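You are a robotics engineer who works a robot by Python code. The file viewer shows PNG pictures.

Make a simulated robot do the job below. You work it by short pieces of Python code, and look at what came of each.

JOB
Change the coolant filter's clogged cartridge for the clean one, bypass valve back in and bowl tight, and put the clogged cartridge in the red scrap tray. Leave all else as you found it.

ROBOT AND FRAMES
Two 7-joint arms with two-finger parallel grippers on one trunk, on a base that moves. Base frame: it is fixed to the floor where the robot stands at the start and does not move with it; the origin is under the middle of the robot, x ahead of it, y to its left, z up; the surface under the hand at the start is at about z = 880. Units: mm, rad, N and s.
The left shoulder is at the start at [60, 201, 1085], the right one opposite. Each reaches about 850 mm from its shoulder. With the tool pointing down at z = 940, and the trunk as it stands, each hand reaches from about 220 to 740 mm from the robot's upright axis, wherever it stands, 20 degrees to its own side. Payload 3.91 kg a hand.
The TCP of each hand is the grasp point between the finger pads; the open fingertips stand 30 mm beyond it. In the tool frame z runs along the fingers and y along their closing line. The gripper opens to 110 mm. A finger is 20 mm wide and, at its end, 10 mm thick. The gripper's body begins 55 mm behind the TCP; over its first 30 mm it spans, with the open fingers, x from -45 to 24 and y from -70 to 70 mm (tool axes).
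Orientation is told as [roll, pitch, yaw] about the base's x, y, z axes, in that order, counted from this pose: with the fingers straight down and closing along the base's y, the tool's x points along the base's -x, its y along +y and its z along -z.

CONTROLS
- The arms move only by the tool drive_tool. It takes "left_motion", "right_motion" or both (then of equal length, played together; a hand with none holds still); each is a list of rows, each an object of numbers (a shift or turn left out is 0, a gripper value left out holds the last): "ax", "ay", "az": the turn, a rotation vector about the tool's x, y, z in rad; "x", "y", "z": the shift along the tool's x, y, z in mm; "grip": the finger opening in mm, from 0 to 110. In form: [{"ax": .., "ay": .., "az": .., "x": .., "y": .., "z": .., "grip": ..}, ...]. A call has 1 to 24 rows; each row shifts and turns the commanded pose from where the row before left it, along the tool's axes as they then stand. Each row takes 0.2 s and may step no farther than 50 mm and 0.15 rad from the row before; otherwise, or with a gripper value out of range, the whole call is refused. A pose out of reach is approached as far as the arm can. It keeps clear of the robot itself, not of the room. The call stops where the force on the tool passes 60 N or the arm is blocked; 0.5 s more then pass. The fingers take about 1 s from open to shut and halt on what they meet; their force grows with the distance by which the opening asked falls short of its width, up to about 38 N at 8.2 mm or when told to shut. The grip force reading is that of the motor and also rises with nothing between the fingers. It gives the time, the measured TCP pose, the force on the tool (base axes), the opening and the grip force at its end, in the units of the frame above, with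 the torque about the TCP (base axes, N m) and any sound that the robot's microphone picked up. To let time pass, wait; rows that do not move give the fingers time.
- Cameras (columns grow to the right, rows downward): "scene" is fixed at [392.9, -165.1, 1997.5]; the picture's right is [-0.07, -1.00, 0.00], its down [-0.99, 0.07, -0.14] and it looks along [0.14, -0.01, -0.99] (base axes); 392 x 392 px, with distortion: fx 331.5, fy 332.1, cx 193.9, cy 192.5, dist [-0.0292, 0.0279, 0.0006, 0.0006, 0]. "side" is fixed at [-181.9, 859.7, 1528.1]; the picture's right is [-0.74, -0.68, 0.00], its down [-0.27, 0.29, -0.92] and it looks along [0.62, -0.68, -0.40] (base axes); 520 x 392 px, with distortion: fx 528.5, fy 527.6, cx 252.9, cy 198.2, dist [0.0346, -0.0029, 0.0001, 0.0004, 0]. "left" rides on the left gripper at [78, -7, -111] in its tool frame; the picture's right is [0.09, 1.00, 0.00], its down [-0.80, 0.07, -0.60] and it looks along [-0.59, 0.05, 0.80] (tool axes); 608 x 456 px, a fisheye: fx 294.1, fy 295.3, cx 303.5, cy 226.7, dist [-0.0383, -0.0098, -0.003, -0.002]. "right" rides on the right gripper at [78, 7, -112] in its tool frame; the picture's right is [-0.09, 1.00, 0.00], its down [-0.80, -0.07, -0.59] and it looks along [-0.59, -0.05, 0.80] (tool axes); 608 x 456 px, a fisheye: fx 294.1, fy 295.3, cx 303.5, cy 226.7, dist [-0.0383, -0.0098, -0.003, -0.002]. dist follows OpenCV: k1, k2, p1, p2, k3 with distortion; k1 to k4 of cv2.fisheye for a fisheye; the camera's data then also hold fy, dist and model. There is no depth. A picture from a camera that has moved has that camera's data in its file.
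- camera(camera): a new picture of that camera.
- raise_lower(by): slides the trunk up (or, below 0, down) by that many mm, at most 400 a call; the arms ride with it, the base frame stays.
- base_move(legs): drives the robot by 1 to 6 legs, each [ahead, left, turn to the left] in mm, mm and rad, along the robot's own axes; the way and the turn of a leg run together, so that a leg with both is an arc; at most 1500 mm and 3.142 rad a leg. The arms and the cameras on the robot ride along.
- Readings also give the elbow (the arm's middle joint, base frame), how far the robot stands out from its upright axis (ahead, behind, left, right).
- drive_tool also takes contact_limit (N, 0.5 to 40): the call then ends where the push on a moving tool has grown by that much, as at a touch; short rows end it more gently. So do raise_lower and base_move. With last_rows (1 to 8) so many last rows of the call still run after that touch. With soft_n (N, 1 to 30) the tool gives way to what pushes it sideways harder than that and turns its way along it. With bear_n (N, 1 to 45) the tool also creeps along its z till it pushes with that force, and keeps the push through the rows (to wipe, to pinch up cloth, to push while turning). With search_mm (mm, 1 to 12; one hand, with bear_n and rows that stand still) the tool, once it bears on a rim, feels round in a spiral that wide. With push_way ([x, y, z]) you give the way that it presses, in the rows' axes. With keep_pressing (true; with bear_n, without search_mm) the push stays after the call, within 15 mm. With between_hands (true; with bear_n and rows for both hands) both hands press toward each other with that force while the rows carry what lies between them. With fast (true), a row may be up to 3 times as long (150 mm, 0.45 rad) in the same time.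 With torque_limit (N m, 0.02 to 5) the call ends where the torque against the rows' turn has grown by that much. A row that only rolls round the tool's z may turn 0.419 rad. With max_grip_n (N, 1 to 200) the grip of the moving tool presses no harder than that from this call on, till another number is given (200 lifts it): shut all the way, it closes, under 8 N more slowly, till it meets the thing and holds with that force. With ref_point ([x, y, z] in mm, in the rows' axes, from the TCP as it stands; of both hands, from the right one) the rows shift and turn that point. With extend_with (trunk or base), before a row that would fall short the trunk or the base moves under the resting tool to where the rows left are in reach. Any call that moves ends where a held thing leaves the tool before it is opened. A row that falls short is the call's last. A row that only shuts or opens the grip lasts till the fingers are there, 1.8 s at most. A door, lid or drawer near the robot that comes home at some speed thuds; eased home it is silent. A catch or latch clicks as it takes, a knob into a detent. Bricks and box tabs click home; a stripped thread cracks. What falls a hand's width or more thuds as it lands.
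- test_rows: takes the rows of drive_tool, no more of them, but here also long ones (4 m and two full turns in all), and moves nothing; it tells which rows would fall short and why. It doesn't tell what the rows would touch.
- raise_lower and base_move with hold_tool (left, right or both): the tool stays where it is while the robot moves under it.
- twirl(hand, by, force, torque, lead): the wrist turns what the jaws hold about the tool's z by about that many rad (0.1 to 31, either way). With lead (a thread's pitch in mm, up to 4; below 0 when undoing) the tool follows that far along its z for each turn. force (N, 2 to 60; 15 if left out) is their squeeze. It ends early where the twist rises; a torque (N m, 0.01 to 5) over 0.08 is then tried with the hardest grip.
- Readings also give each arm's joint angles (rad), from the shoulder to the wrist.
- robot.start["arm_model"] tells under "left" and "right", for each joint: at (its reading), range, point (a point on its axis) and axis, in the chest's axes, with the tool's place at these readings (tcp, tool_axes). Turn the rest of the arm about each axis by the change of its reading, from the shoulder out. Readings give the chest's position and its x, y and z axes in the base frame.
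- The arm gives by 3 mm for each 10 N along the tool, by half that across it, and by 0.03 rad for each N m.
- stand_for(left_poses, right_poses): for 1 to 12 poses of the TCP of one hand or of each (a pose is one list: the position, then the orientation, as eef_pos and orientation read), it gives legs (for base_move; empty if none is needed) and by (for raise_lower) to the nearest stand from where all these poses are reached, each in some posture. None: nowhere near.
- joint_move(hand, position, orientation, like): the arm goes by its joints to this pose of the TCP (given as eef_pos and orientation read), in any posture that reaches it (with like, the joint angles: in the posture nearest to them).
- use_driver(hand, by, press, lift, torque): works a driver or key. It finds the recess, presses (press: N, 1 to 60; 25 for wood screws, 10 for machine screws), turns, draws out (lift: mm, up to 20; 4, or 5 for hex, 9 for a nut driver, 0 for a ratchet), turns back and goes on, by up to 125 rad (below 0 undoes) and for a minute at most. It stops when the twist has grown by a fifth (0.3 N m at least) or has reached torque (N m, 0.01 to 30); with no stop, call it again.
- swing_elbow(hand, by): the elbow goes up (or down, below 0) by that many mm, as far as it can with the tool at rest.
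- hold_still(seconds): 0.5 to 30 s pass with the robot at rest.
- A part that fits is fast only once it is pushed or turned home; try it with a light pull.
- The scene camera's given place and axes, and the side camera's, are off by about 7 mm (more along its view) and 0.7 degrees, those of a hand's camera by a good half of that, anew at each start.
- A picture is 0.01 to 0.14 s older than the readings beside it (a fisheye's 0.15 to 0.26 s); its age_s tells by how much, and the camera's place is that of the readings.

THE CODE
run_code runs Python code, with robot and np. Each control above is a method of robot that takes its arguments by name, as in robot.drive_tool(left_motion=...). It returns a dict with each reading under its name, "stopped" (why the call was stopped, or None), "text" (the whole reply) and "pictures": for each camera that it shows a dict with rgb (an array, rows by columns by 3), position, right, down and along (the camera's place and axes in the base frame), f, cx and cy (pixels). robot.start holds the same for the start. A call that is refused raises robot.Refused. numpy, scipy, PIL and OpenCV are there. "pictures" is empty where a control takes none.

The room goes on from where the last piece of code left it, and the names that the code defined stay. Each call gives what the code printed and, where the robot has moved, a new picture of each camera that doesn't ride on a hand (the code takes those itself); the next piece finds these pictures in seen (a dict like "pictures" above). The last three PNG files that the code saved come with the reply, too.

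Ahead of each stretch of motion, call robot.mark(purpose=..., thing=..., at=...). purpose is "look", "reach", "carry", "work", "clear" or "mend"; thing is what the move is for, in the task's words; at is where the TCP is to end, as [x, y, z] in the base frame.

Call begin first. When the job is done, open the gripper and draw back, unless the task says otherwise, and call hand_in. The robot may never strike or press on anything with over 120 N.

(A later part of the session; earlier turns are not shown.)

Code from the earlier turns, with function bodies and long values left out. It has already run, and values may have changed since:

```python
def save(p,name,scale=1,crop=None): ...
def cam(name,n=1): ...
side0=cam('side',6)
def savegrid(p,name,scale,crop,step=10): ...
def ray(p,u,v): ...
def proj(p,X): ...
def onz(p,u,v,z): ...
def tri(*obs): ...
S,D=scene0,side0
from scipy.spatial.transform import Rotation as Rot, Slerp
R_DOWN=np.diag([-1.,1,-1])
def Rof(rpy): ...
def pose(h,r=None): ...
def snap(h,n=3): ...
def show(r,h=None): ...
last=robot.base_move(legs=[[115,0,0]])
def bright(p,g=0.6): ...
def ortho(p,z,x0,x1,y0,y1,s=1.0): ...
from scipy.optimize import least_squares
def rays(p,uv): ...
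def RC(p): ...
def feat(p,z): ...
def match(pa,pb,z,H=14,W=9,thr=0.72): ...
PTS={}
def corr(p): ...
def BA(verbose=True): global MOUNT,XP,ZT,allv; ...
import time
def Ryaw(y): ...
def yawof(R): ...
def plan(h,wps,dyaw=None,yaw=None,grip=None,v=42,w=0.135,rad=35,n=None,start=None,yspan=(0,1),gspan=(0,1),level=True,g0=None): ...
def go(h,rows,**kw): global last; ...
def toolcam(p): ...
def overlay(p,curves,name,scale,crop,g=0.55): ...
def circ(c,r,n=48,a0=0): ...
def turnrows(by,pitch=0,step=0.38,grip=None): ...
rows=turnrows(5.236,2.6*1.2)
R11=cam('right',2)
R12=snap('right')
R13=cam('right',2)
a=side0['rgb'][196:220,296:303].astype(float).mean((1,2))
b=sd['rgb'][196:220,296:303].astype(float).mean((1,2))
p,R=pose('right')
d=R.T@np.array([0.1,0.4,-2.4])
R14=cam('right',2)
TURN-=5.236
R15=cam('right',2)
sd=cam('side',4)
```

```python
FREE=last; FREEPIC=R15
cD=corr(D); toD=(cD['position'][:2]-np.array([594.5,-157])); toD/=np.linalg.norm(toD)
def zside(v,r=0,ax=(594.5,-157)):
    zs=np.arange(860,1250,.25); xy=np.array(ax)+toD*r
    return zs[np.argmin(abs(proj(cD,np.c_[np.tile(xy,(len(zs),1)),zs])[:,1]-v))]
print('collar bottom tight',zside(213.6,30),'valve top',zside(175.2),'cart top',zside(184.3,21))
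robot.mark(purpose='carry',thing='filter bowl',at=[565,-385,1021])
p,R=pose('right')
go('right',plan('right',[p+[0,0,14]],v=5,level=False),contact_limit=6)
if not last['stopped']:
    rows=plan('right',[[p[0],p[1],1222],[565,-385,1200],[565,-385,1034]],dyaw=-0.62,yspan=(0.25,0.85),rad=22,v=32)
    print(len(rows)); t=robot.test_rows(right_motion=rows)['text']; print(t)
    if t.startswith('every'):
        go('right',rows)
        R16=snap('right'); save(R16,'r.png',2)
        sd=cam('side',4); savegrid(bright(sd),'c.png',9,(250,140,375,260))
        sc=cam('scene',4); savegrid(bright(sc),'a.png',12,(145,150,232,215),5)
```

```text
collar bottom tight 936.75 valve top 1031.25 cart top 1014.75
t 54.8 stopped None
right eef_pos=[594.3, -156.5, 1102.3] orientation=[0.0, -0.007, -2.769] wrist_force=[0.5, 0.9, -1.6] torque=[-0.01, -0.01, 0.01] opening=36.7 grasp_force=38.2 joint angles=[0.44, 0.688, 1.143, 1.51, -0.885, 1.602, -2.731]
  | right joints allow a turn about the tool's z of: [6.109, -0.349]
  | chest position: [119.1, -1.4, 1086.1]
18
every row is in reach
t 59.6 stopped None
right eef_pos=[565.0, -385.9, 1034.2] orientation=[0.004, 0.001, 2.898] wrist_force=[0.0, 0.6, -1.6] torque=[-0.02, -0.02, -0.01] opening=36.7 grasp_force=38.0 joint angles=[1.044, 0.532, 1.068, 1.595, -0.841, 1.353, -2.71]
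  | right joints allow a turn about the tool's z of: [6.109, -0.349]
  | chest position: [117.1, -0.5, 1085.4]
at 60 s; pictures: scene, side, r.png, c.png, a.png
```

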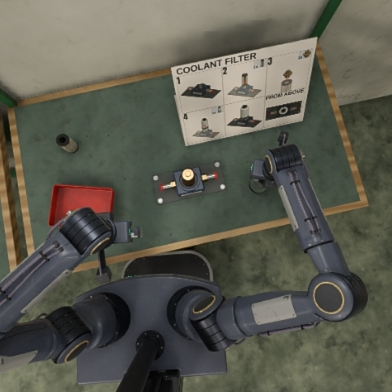

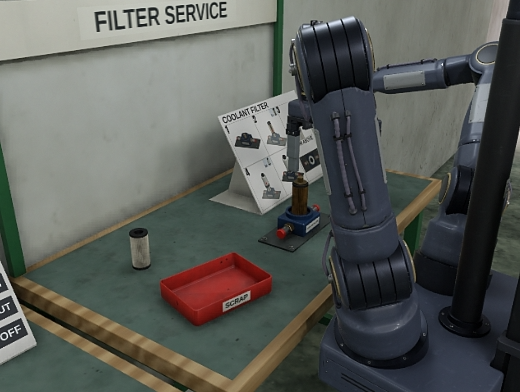

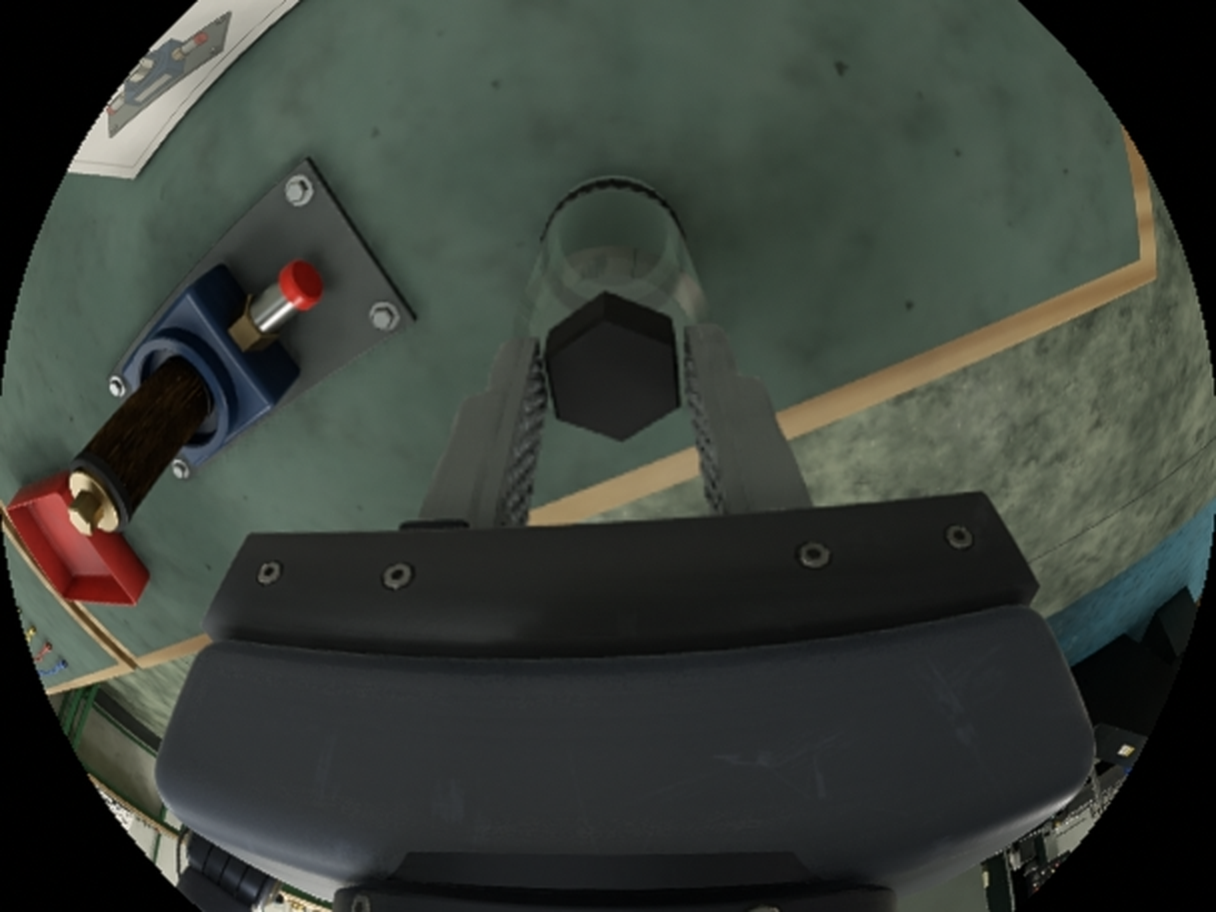

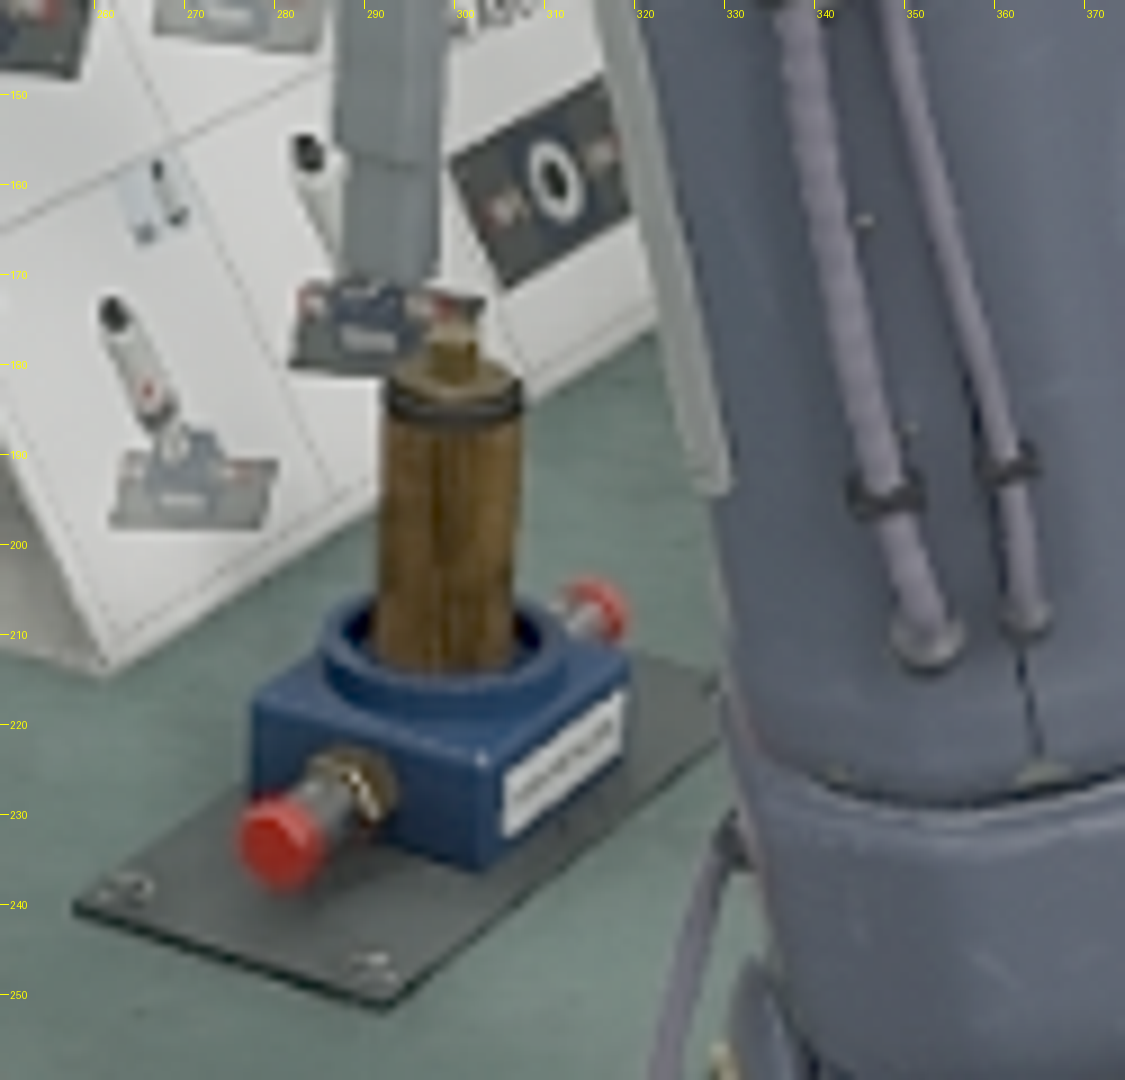

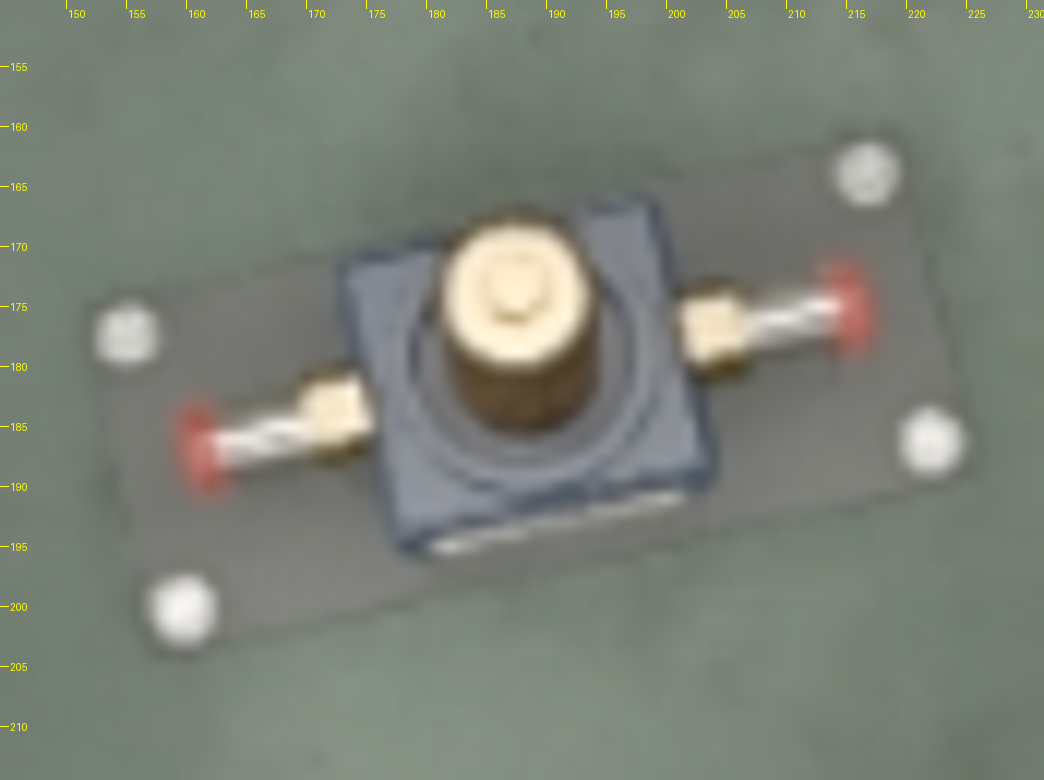

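```python
go('right',[{'z':1.5}]*14,contact_limit=3)
PARK=last
R17=cam('right',3); R17['hand']='right'
savegrid(bright(R16),'a.png',8,(15,125,145,285))
overlay(toolcam(R17),[circ([0,0,17.7],18.5,6),circ([0,0,31.7],18.5,6)],'b.png',6,(230,60,390,240))
savegrid(bright(R16),'c.png',8,(125,70,225,180))
```

```text
t 60.9 stopped stopped in row 4 (right hand): the force on the tool changed by as much as was asked; the commanded pose now lies on the row's line, as far along as the tool got
right eef_pos=[563.5, -385.8, 1033.3] orientation=[0.004, -0.001, 2.898] wrist_force=[-0.3, 0.9, 0.0] torque=[0.01, 0.05, -0.03] opening=36.7 grasp_force=38.1 joint angles=[1.042, 0.536, 1.065, 1.597, -0.843, 1.349, -2.71]
  | right joints allow a turn about the tool's z of: [6.109, -0.349]
  | chest position: [117.0, -0.5, 1085.4]
  | stopped in row 4 (right hand): the force on the tool changed by as much as was asked; the commanded pose now lies on the row's line, as far along as the tool got
at 61 s; pictures: scene, side, a.png, b.png, c.png
```

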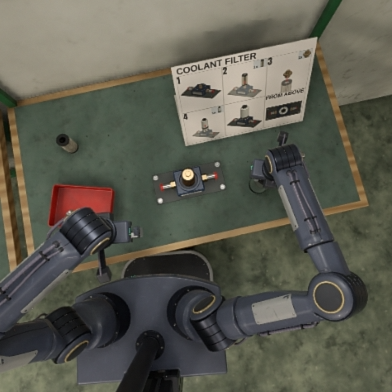

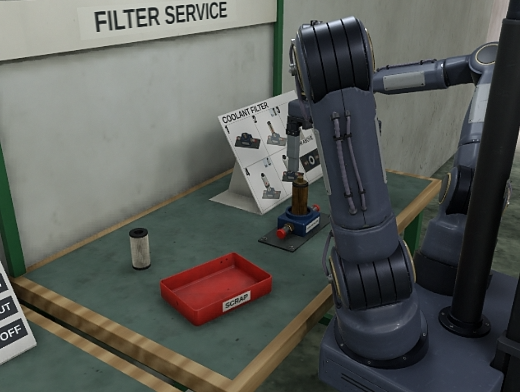

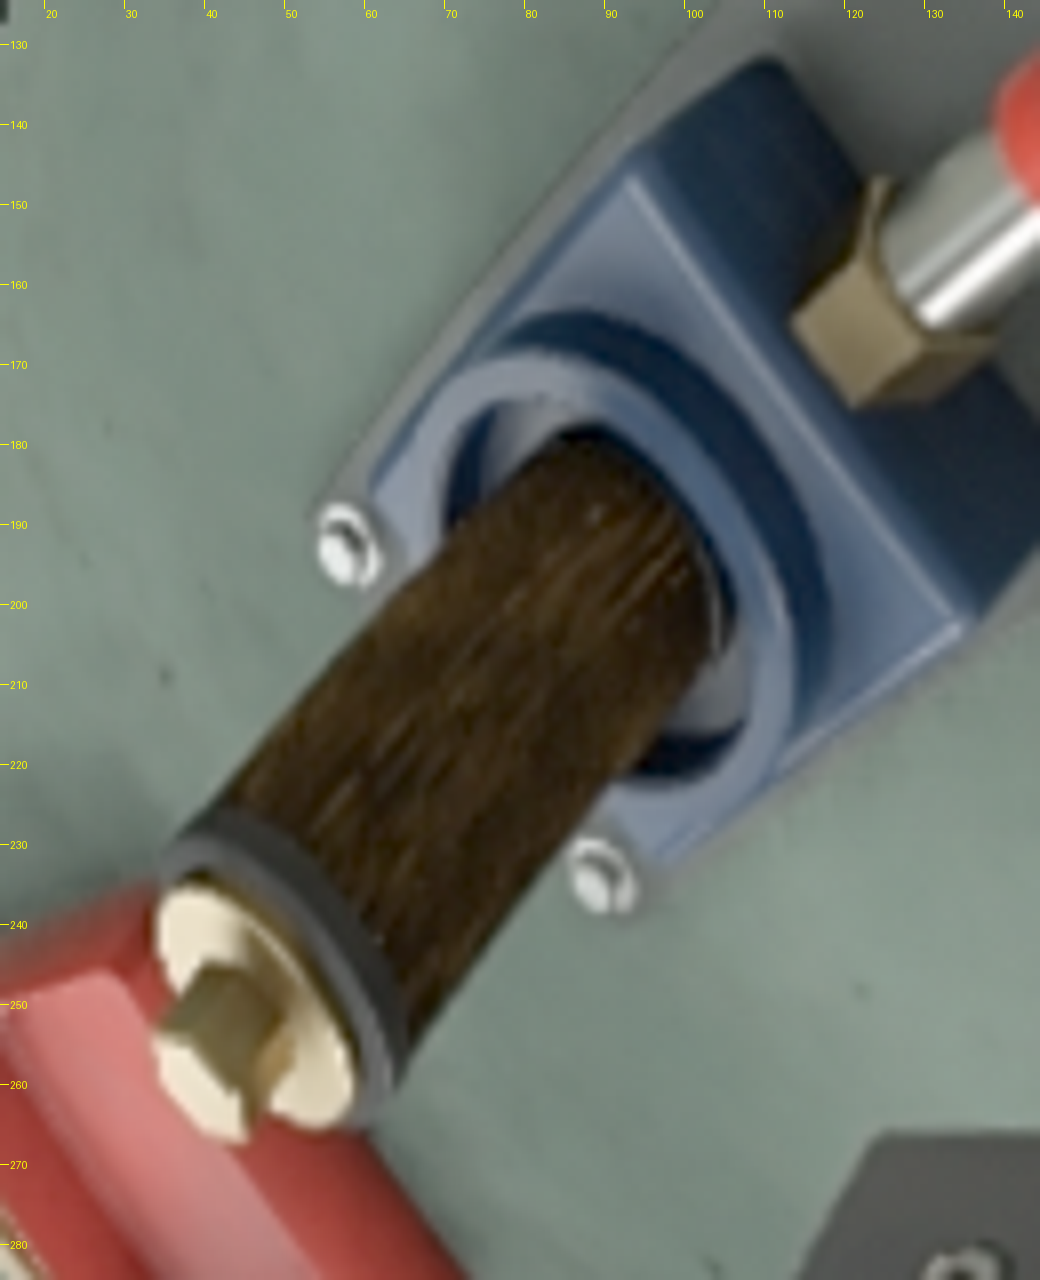

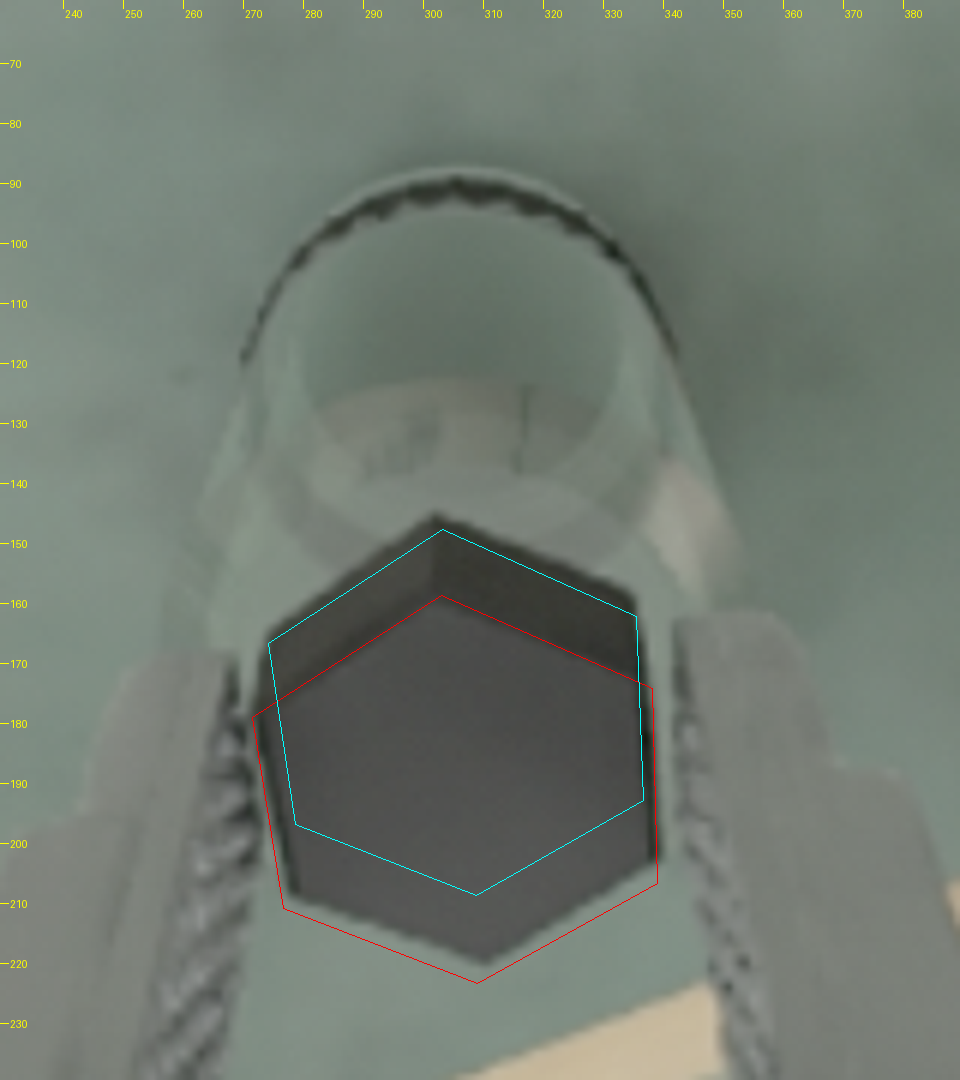

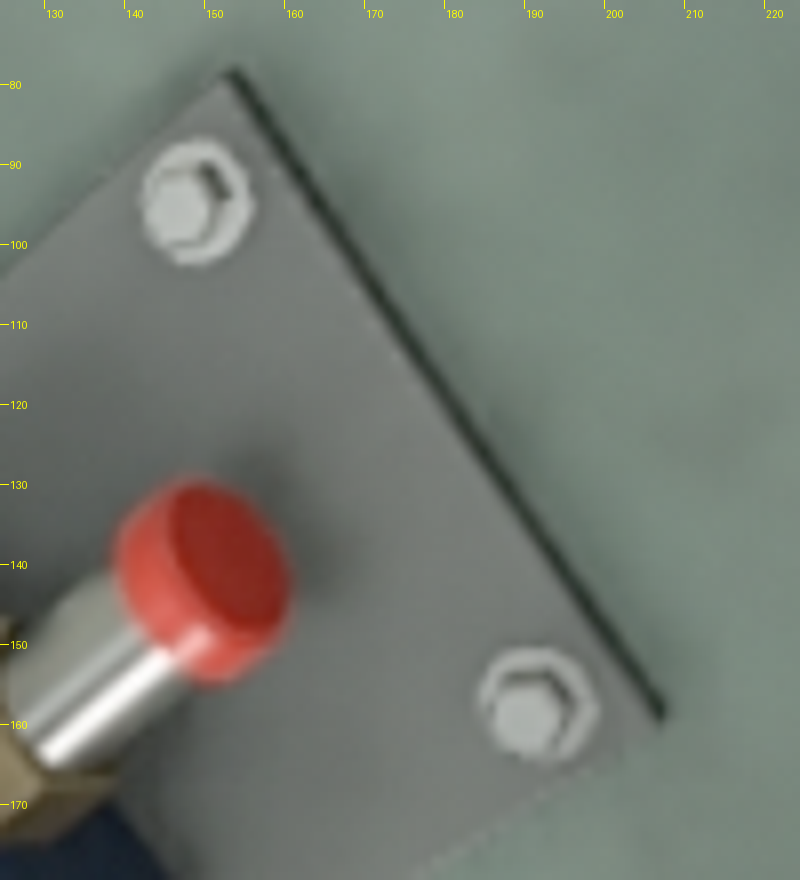

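```python
PTS['FR'].append((R16,(149,94.6))); PTS['NR'].append((R16,(191.7,157.3))); PTS['FL'].append((R16,(58.5,192.3))); PTS['NL'].append((R16,(90,233.7)))
PTS['vtop']=[(R16,(39.8,260.5)),(S,(187.5,173.3))]
ZT=877.5
t0=time.time(); BA(); print(time.time()-t0)
c=corr(R16); A=np.mean([XP[k] for k in('FR','NR','FL','NL')],0)[:2]; print(A)
overlay(c,[circ([*A,1031],9.2,6,np.radians(8)),circ([*A,1017],18),circ([*A,1014],21),circ([*A,932],35),circ([*A,932],28.5)],'a.png',8,(15,145,135,285))
for z in (1029,1031,1033):
    print(z,[onz(c,*q,z)[:2]-A for q in ((33.8,254),(37,254),(43.5,260.5),(45.6,266.8),(42,266.8),(35,260.3))])
```

```text
zt 878.6816534872289 0.4528973179181314 mount [ 1.454  2.383  6.897  6.038 -2.17  -8.131 -5.092 -0.935  4.118  8.067
 -3.783 -0.385] sd [0.181 0.21  0.326 0.855 0.945 1.317 0.147 0.172 0.302 0.466 0.525 1.165]
[(90, 1.4), (32, 0.97), (5100, 0.42), (111, 0.32)]
0 scene [ -0.478   0.668  -8.124   3.529 -10.357  -2.232] [0. 0. 0.]
1 side [ 14.162  -8.282 -12.176   1.104   0.651  -1.197] [0. 0. 0.]
2 left [ 1.239 -0.26  -1.224  0.619  0.678  0.558] [ 1.919 -0.348 -0.923]
3 right [ 1.082  0.609 -0.409 -2.021  0.712  2.852] [ 1.002  0.285 -1.858]
4 right [-2.68   0.905  0.556  0.362 -0.606  1.99 ] [-2.785  1.244 -0.834]
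5 left [-2.665 -1.295  0.898 -1.01  -0.724 -0.722] [-2.681 -1.801  1.191]
6 right [ 0.779  0.247 -0.806 -0.679 -0.593  2.315] [ 0.758  0.468 -1.649]
7 right [ 0.527 -0.224  0.243  0.226 -0.108  1.004] [0.742 0.214 0.093]
8 right [ 0.604 -0.253 -0.371 -0.974 -0.574 -4.525] [ 1.003 -0.695 -1.162]
9 right [ 0.297 -0.227  0.885  0.578  0.428  3.014] [ 0.64  -0.228  0.428]
10 right [ 0.269  0.561  0.239 -0.026  0.047 -5.35 ] [-0.074  0.041 -0.742]
11 right [ 0.612 -0.171  0.182  0.8    1.195 -4.183] [ 0.562 -0.24  -0.823]
12 right [-0.14   0.152 -0.078  1.134  0.381  2.776] [-0.097  0.03  -1.077]
NR [ 569.92  -268.356  884.96 ]
NL [538.413 -55.744 885.407]
FL [617.5   -44.301 885.167]
FR [ 648.72  -256.972  885.412]
hex [ 594.551 -156.916 1056.07 ]
clean [747.806 238.625 965.947]
hexa [ 586.352 -173.842 1056.333]
hexb [ 575.148 -159.412 1056.549]
vtop [ 592.849 -156.529 1028.761]
5.87254786491394
[ 593.638 -156.343]
1029 [array([7.421, 2.108]), array([ 5.727, -4.607]), array([-2.504, -8.236]), array([-8.604, -3.041]), array([-7.006,  4.424]), array([1.808, 9.282])]
1031 [array([ 8.014, -2.437]), array([ 6.351, -9.032]), array([ -1.734, -12.596]), array([-7.725, -7.494]), array([-6.155, -0.162]), array([2.502, 4.609])]
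1033 [array([ 8.607, -6.982]), array([  6.975, -13.457]), array([ -0.963, -16.956]), array([ -6.845, -11.947]), array([-5.304, -4.748]), array([ 3.195, -0.064])]
at 61 s; pictures: a.png
```

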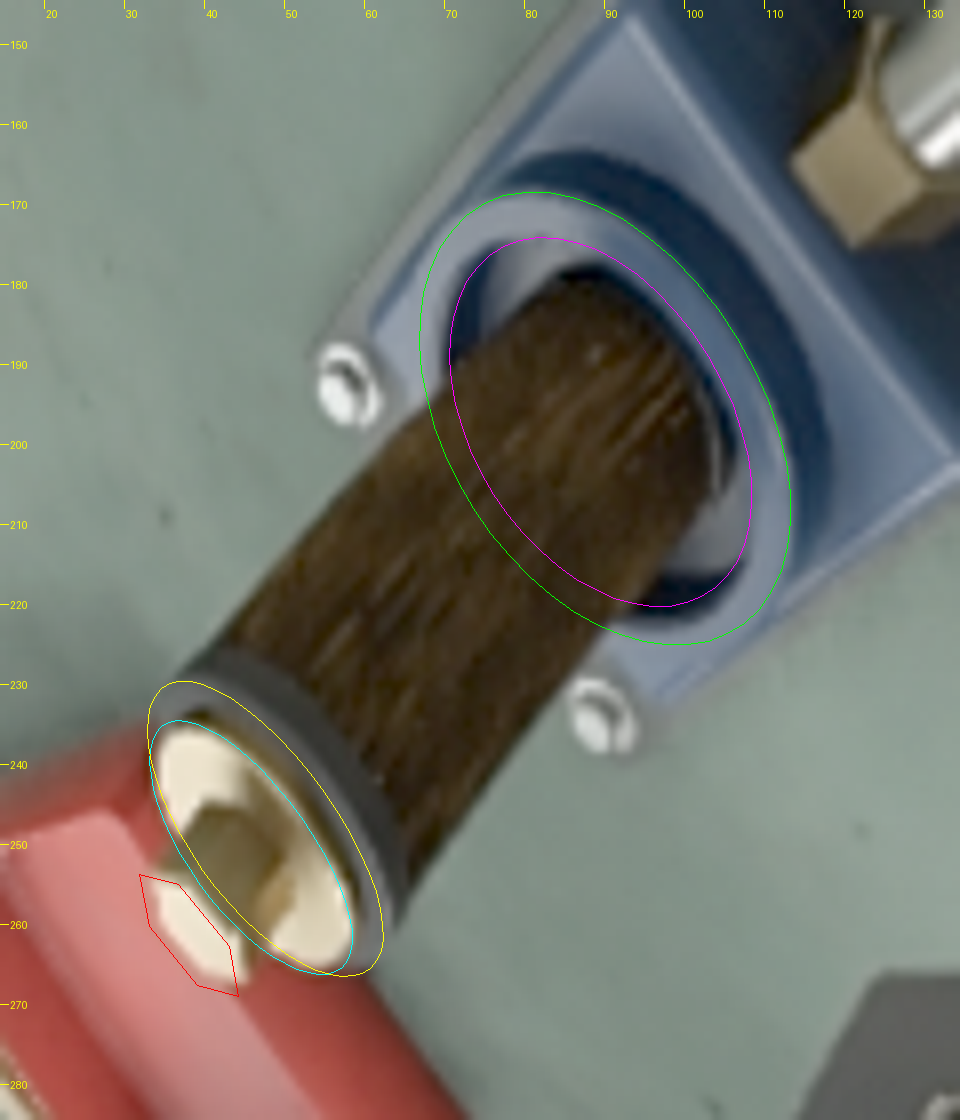

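```python
robot.mark(purpose='clear',thing='filter bowl',at=[564,-386,1085])
go('right',[{'grip':50}])
R18=cam('right',3); R18['hand']='right'; PARK2=last
overlay(toolcam(R18),[circ([0,0,17.7],18.5,6),circ([0,0,31.7],18.5,6)],'b.png',6,(230,60,390,240))
p,R=pose('right'); p=(p+np.array(PARK['right_eef_pos'])+np.array([565,-385.9,1033]))/3; PARKP=p.copy(); print(PARKP)
robot.mark(purpose='reach',thing='bypass valve',at=[593.2,-156.5,1049])
rows=plan('right',[[p[0],p[1],1098],[593.2,-156.5,1098],[593.2,-156.5,1064]],yaw=np.radians(139.5),yspan=(0.15,0.85),grip=36,gspan=(0.3,1),rad=28,v=36,start=(p,R))
go('right',rows)
R19=snap('right'); save(R19,'r.png',2)
overlay(toolcam(R19),[circ([0,0,34.4],8.1,6),circ([0,0,46.7],17),circ([0,0,50],20),circ([0,0,130.4],28.5)],'a.png',7,(240,70,380,210))
```

```text
t 61.6 stopped None
right eef_pos=[562.9, -385.9, 1032.8] orientation=[0.002, 0.004, 2.898] wrist_force=[0.0, 0.6, -0.4] torque=[-0.04, 0.01, -0.01] opening=49.7 grasp_force=0.1 joint angles=[1.052, 0.529, 1.07, 1.607, -0.841, 1.337, -2.71]
  | right joints allow a turn about the tool's z of: [6.109, -0.349]
  | chest position: [117.0, -0.5, 1085.4]
[ 563.8   -385.867 1033.033]
t 64.2 stopped None
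right eef_pos=[593.6, -154.4, 1063.3] orientation=[-0.001, -0.006, 2.434] wrist_force=[-1.2, 0.0, -0.1] torque=[0.0, 0.0, -0.01] opening=35.8 grasp_force=0.1 joint angles=[0.384, 0.641, 0.944, 1.588, -0.819, 1.424, -1.691]
  | right joints allow a turn about the tool's z of: [5.061, -1.571]
  | chest position: [117.6, 0.9, 1087.6]
at 64 s; pictures: scene, side, b.png, r.png, a.png
```

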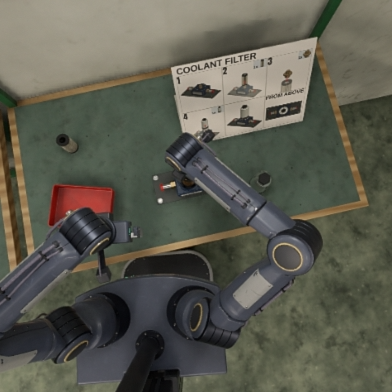

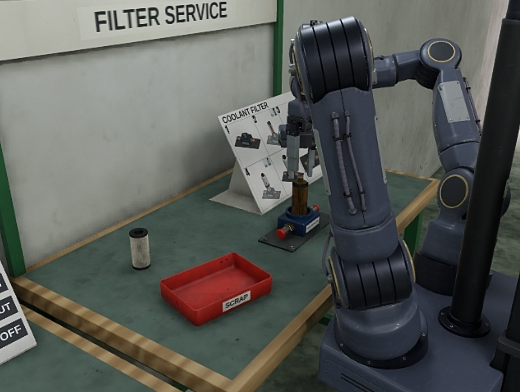

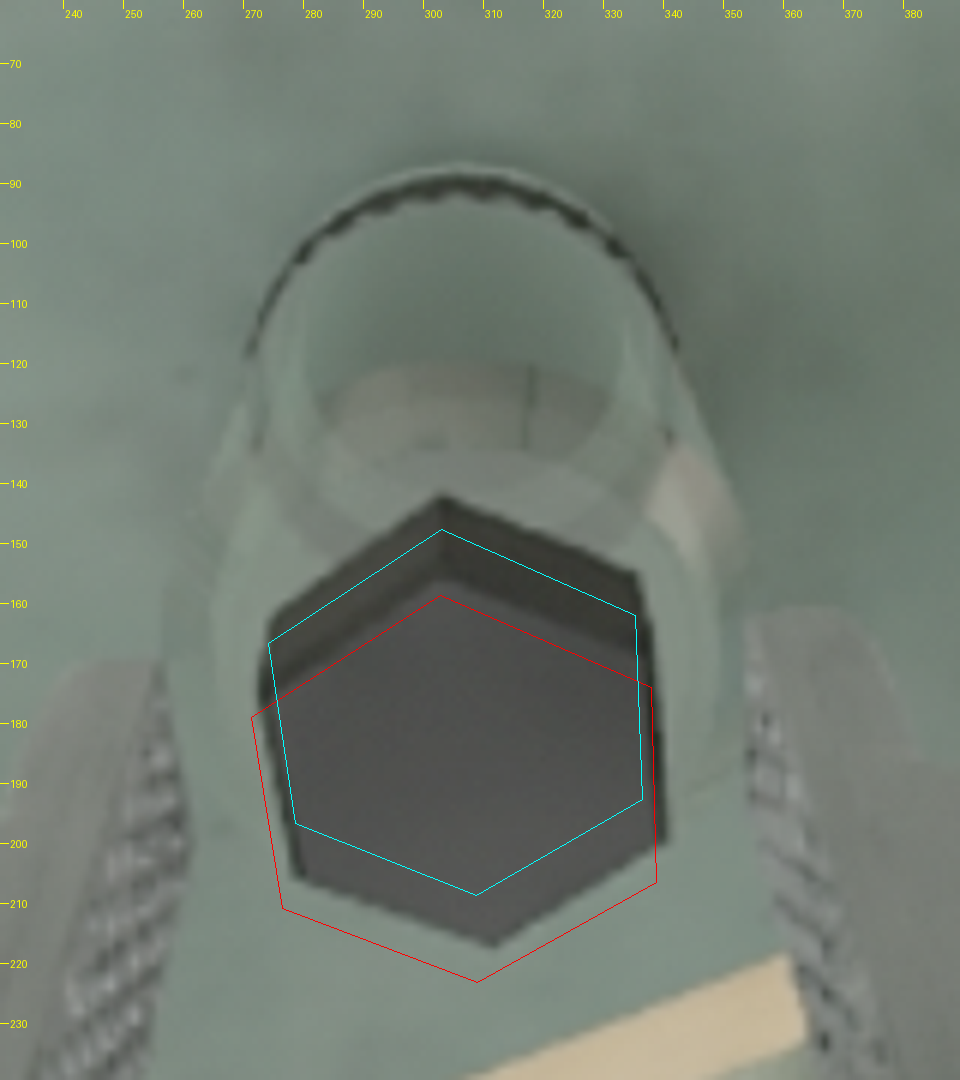

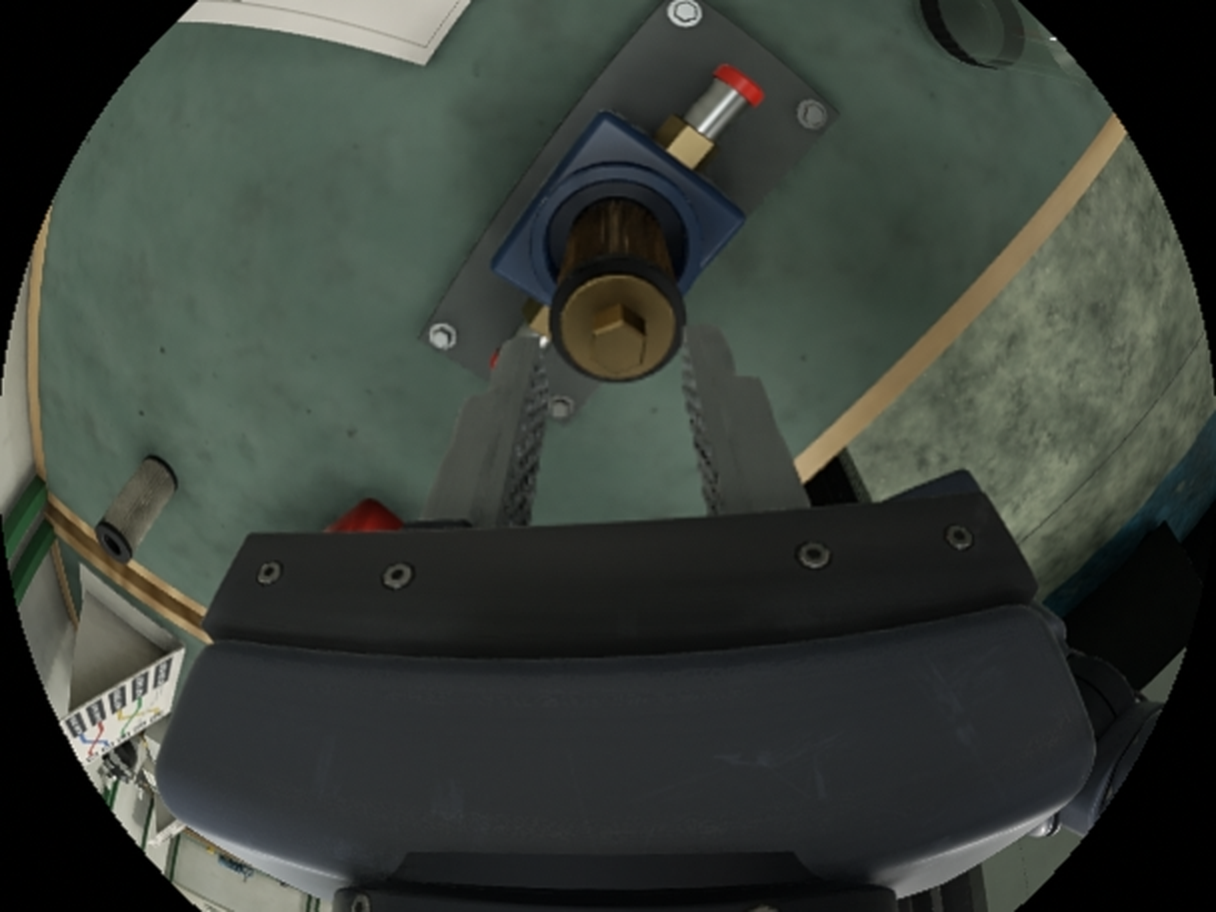

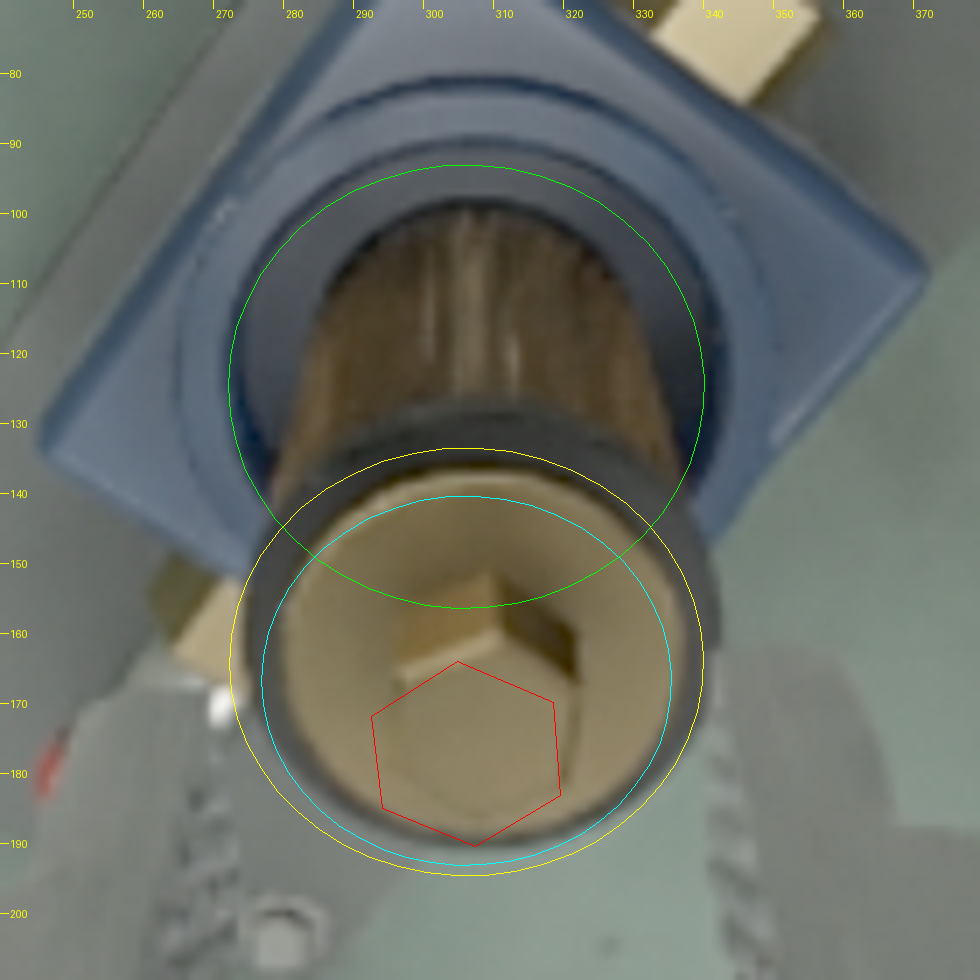

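```python
from scipy.ndimage import map_coordinates
def fitcirc(p,c,r,pol=0,arcs=((0,360),),w=2.5,fixr=False,ch=None,it=3):
    """edge fit in the plane z=c[2]; pol +1: brighter outside"""
    g=(p['rgb']/255.)**0.55; g=g.mean(2) if ch is None else g@np.array(ch,float)
    c=np.array(c,float); a=np.radians(np.concatenate([np.arange(a0,a1,4) for a0,a1 in arcs])); U=np.stack([np.cos(a),np.sin(a),0*a],1)
    for k in range(it):
        rr=r+np.linspace(-w,w,51); P3=c+U[:,None]*rr[None,:,None]; uv=proj(p,P3.reshape(-1,3))
        v=map_coordinates(g,[uv[:,1],uv[:,0]],order=3,mode='nearest').reshape(len(a),-1); d=np.gradient(v,axis=1); d=abs(d) if pol==0 else d*pol
        E=c[:2]+U[:,:2]*rr[d.argmax(1)][:,None]
        s=least_squares(lambda x:np.linalg.norm(E-x[:2],axis=1)-(r if fixr else x[2]),[c[0],c[1],r],loss='cauchy',f_scale=0.25)
        c[:2]=s.x[:2]; r=s.x[2]; w=max(1.0,w*0.6)
    return c.round(2),round(float(r),2),round(float(np.median(abs(s.fun))),2)
BA(False); c=corr(R19); print(c['tcp'],Rot.from_matrix(c['R']@R_DOWN).as_euler('xyz'))
print('disc',fitcirc(c,[*A,1016.7],17,-1),'top',fitcirc(c,[*A,1013.5],20,1,arcs=((70,210),),fixr=True),'sock',fitcirc(c,[*A,933],29.5,1,arcs=((-140,60),)))
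print('R16: disc',fitcirc(corr(R16),[*A,1016.7],17,-1),'sock',fitcirc(corr(R16),[*A,933],29.5,1,arcs=((-220,50),)))
uv=[(311,160),(322.3,168),(320,181),(307.5,186.5),(296,179),(297.5,165.8)]
H=np.array([onz(c,*q,1029) for q in uv]); m=H.mean(0); d=H-m
print(m,np.linalg.norm(d,axis=1),np.degrees(np.arctan2(d[:,1],d[:,0]))%60,'rel',m-c['tcp'])
```

```text
[ 594.118 -155.266 1065.735] [-0.001 -0.006  2.438]
disc (array([ 594.13, -156.99, 1016.7 ]), 16.82, 0.13) top (array([ 593.87, -156.72, 1013.5 ]), 20.0, 0.12) sock (array([ 593.34, -156.18,  933.  ]), 30.64, 0.07)
R16: disc (array([ 593.57, -158.08, 1016.7 ]), 17.09, 0.4) sock (array([ 592.33, -154.95,  933.  ]), 29.66, 0.41)
[ 593.753 -157.068 1029.   ] [8.203 7.937 7.672 8.223 7.968 7.817] [ 7.871 10.302  7.672  9.13  10.246  8.053] rel [ -0.365  -1.802 -36.735]
at 64 s; pictures: none, as the robot has not moved
```

```python
rows=plan('right',[[593.9,-156.8,1048.3]],yaw=np.radians(129),v=6,start=(c['tcp'],c['R']))
go('right',rows,contact_limit=4)
if not last['stopped']:
    go('right',[{'grip':0},{},{}],max_grip_n=25)
VG=last
R20=snap('right')
overlay(toolcam(R20),[circ([0,0,19.3],8.1,6),circ([0,0,31.6],17),circ([0,0,34.8],20),circ([0,0,115.3],30.5)],'a.png',7,(240,70,380,230))
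savegrid(bright(cam('side',3)),'c.png',9,(250,140,345,260))
```

```text
t 65.4 stopped None
right eef_pos=[593.2, -156.9, 1048.2] orientation=[0.001, 0.0, 2.25] wrist_force=[0.2, 0.1, 0.9] torque=[-0.02, -0.02, -0.01] opening=35.8 grasp_force=0.0 joint angles=[0.37, 0.641, 0.89, 1.614, -0.819, 1.372, -1.511]
  | right joints allow a turn about the tool's z of: [4.887, -1.745]
  | chest position: [117.6, 0.9, 1087.6]
t 67.2 stopped None
right eef_pos=[591.9, -157.8, 1050.0] orientation=[-0.003, 0.002, 2.247] wrist_force=[0.0, 1.0, 2.8] torque=[0.01, 0.07, 0.01] opening=15.9 grasp_force=22.8 joint angles=[0.372, 0.637, 0.892, 1.616, -0.817, 1.368, -1.511]
  | right joints allow a turn about the tool's z of: [4.887, -1.745]
  | chest position: [117.4, 1.0, 1087.6]
at 67 s; pictures: scene, side, a.png, c.png
```

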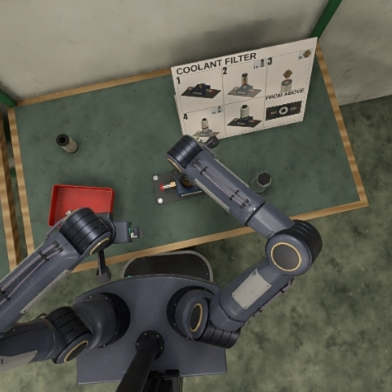

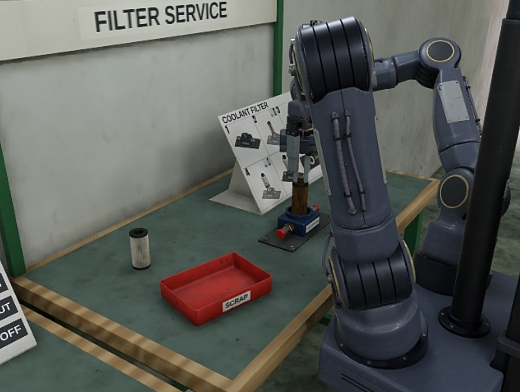

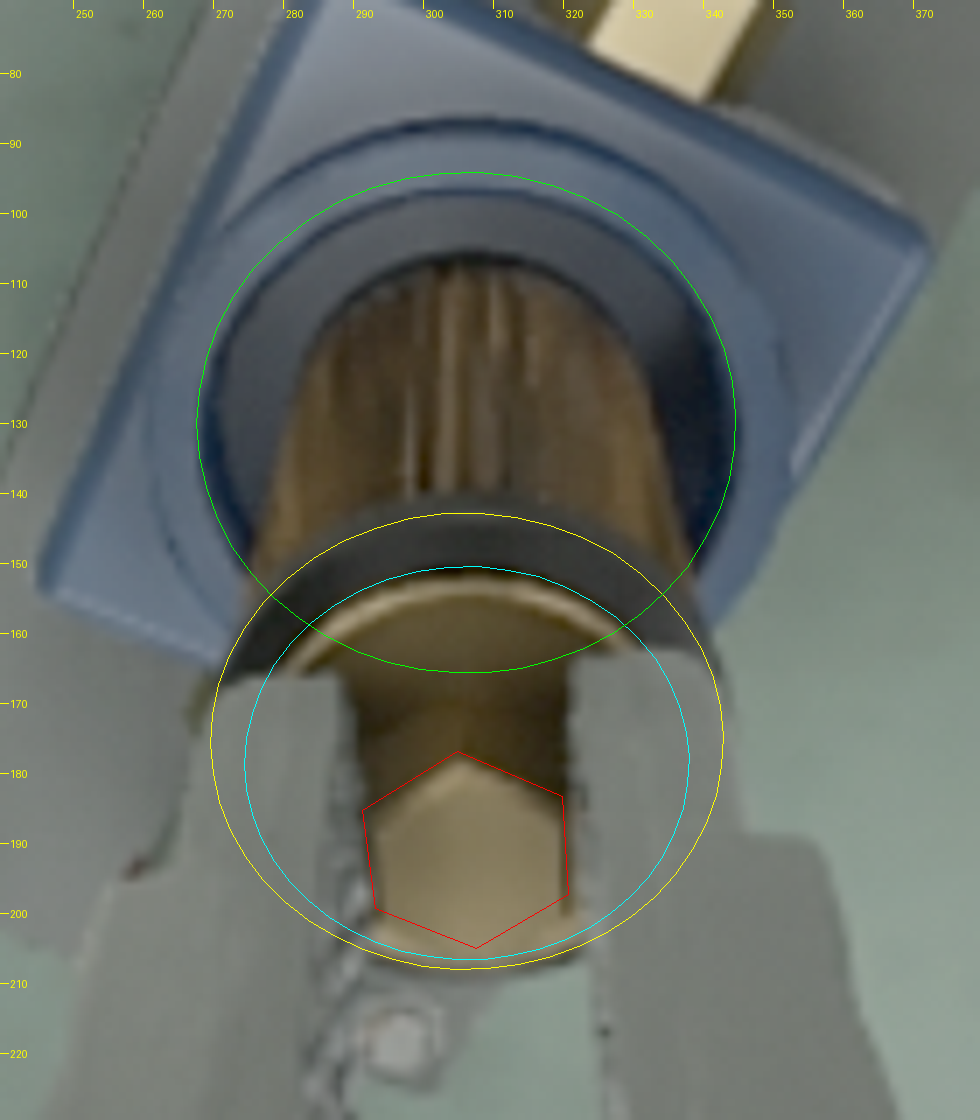

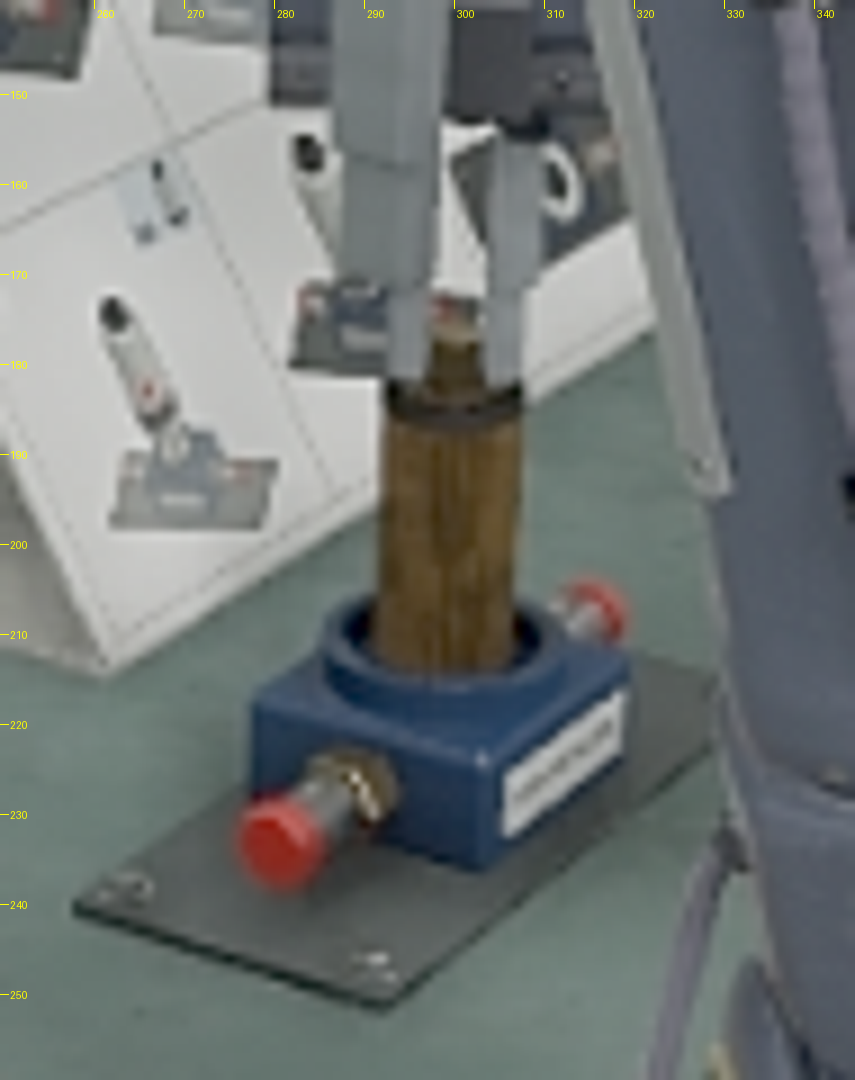

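```python
robot.mark(purpose='carry',thing='bypass valve',at=[593,-157,1080])
go('right',[{'z':-1},{'z':-2},{'z':-3}]+[{'z':-4.8}]*5,contact_limit=15)
R21=snap('right'); L2=snap('left')
overlay(toolcam(R21),[circ([0,0,19.3],8.1,6),circ([0,0,31.6],17)],'a.png',7,(240,70,380,230))
savegrid(bright(cam('side',3)),'c.png',9,(250,140,345,260))
savegrid(bright(L2),'b.png',5,(60,150,260,330))
```

```text
t 69.4 stopped None
right eef_pos=[593.1, -158.6, 1076.9] orientation=[-0.005, 0.004, 2.247] wrist_force=[0.2, -0.2, -0.8] torque=[-0.01, 0.01, -0.01] opening=15.9 grasp_force=23.4 joint angles=[0.36, 0.6, 0.908, 1.573, -0.782, 1.428, -1.536]
  | right joints allow a turn about the tool's z of: [4.887, -1.745]
  | chest position: [117.6, 0.9, 1087.6]
at 69 s; pictures: scene, side, a.png, c.png, b.png
```

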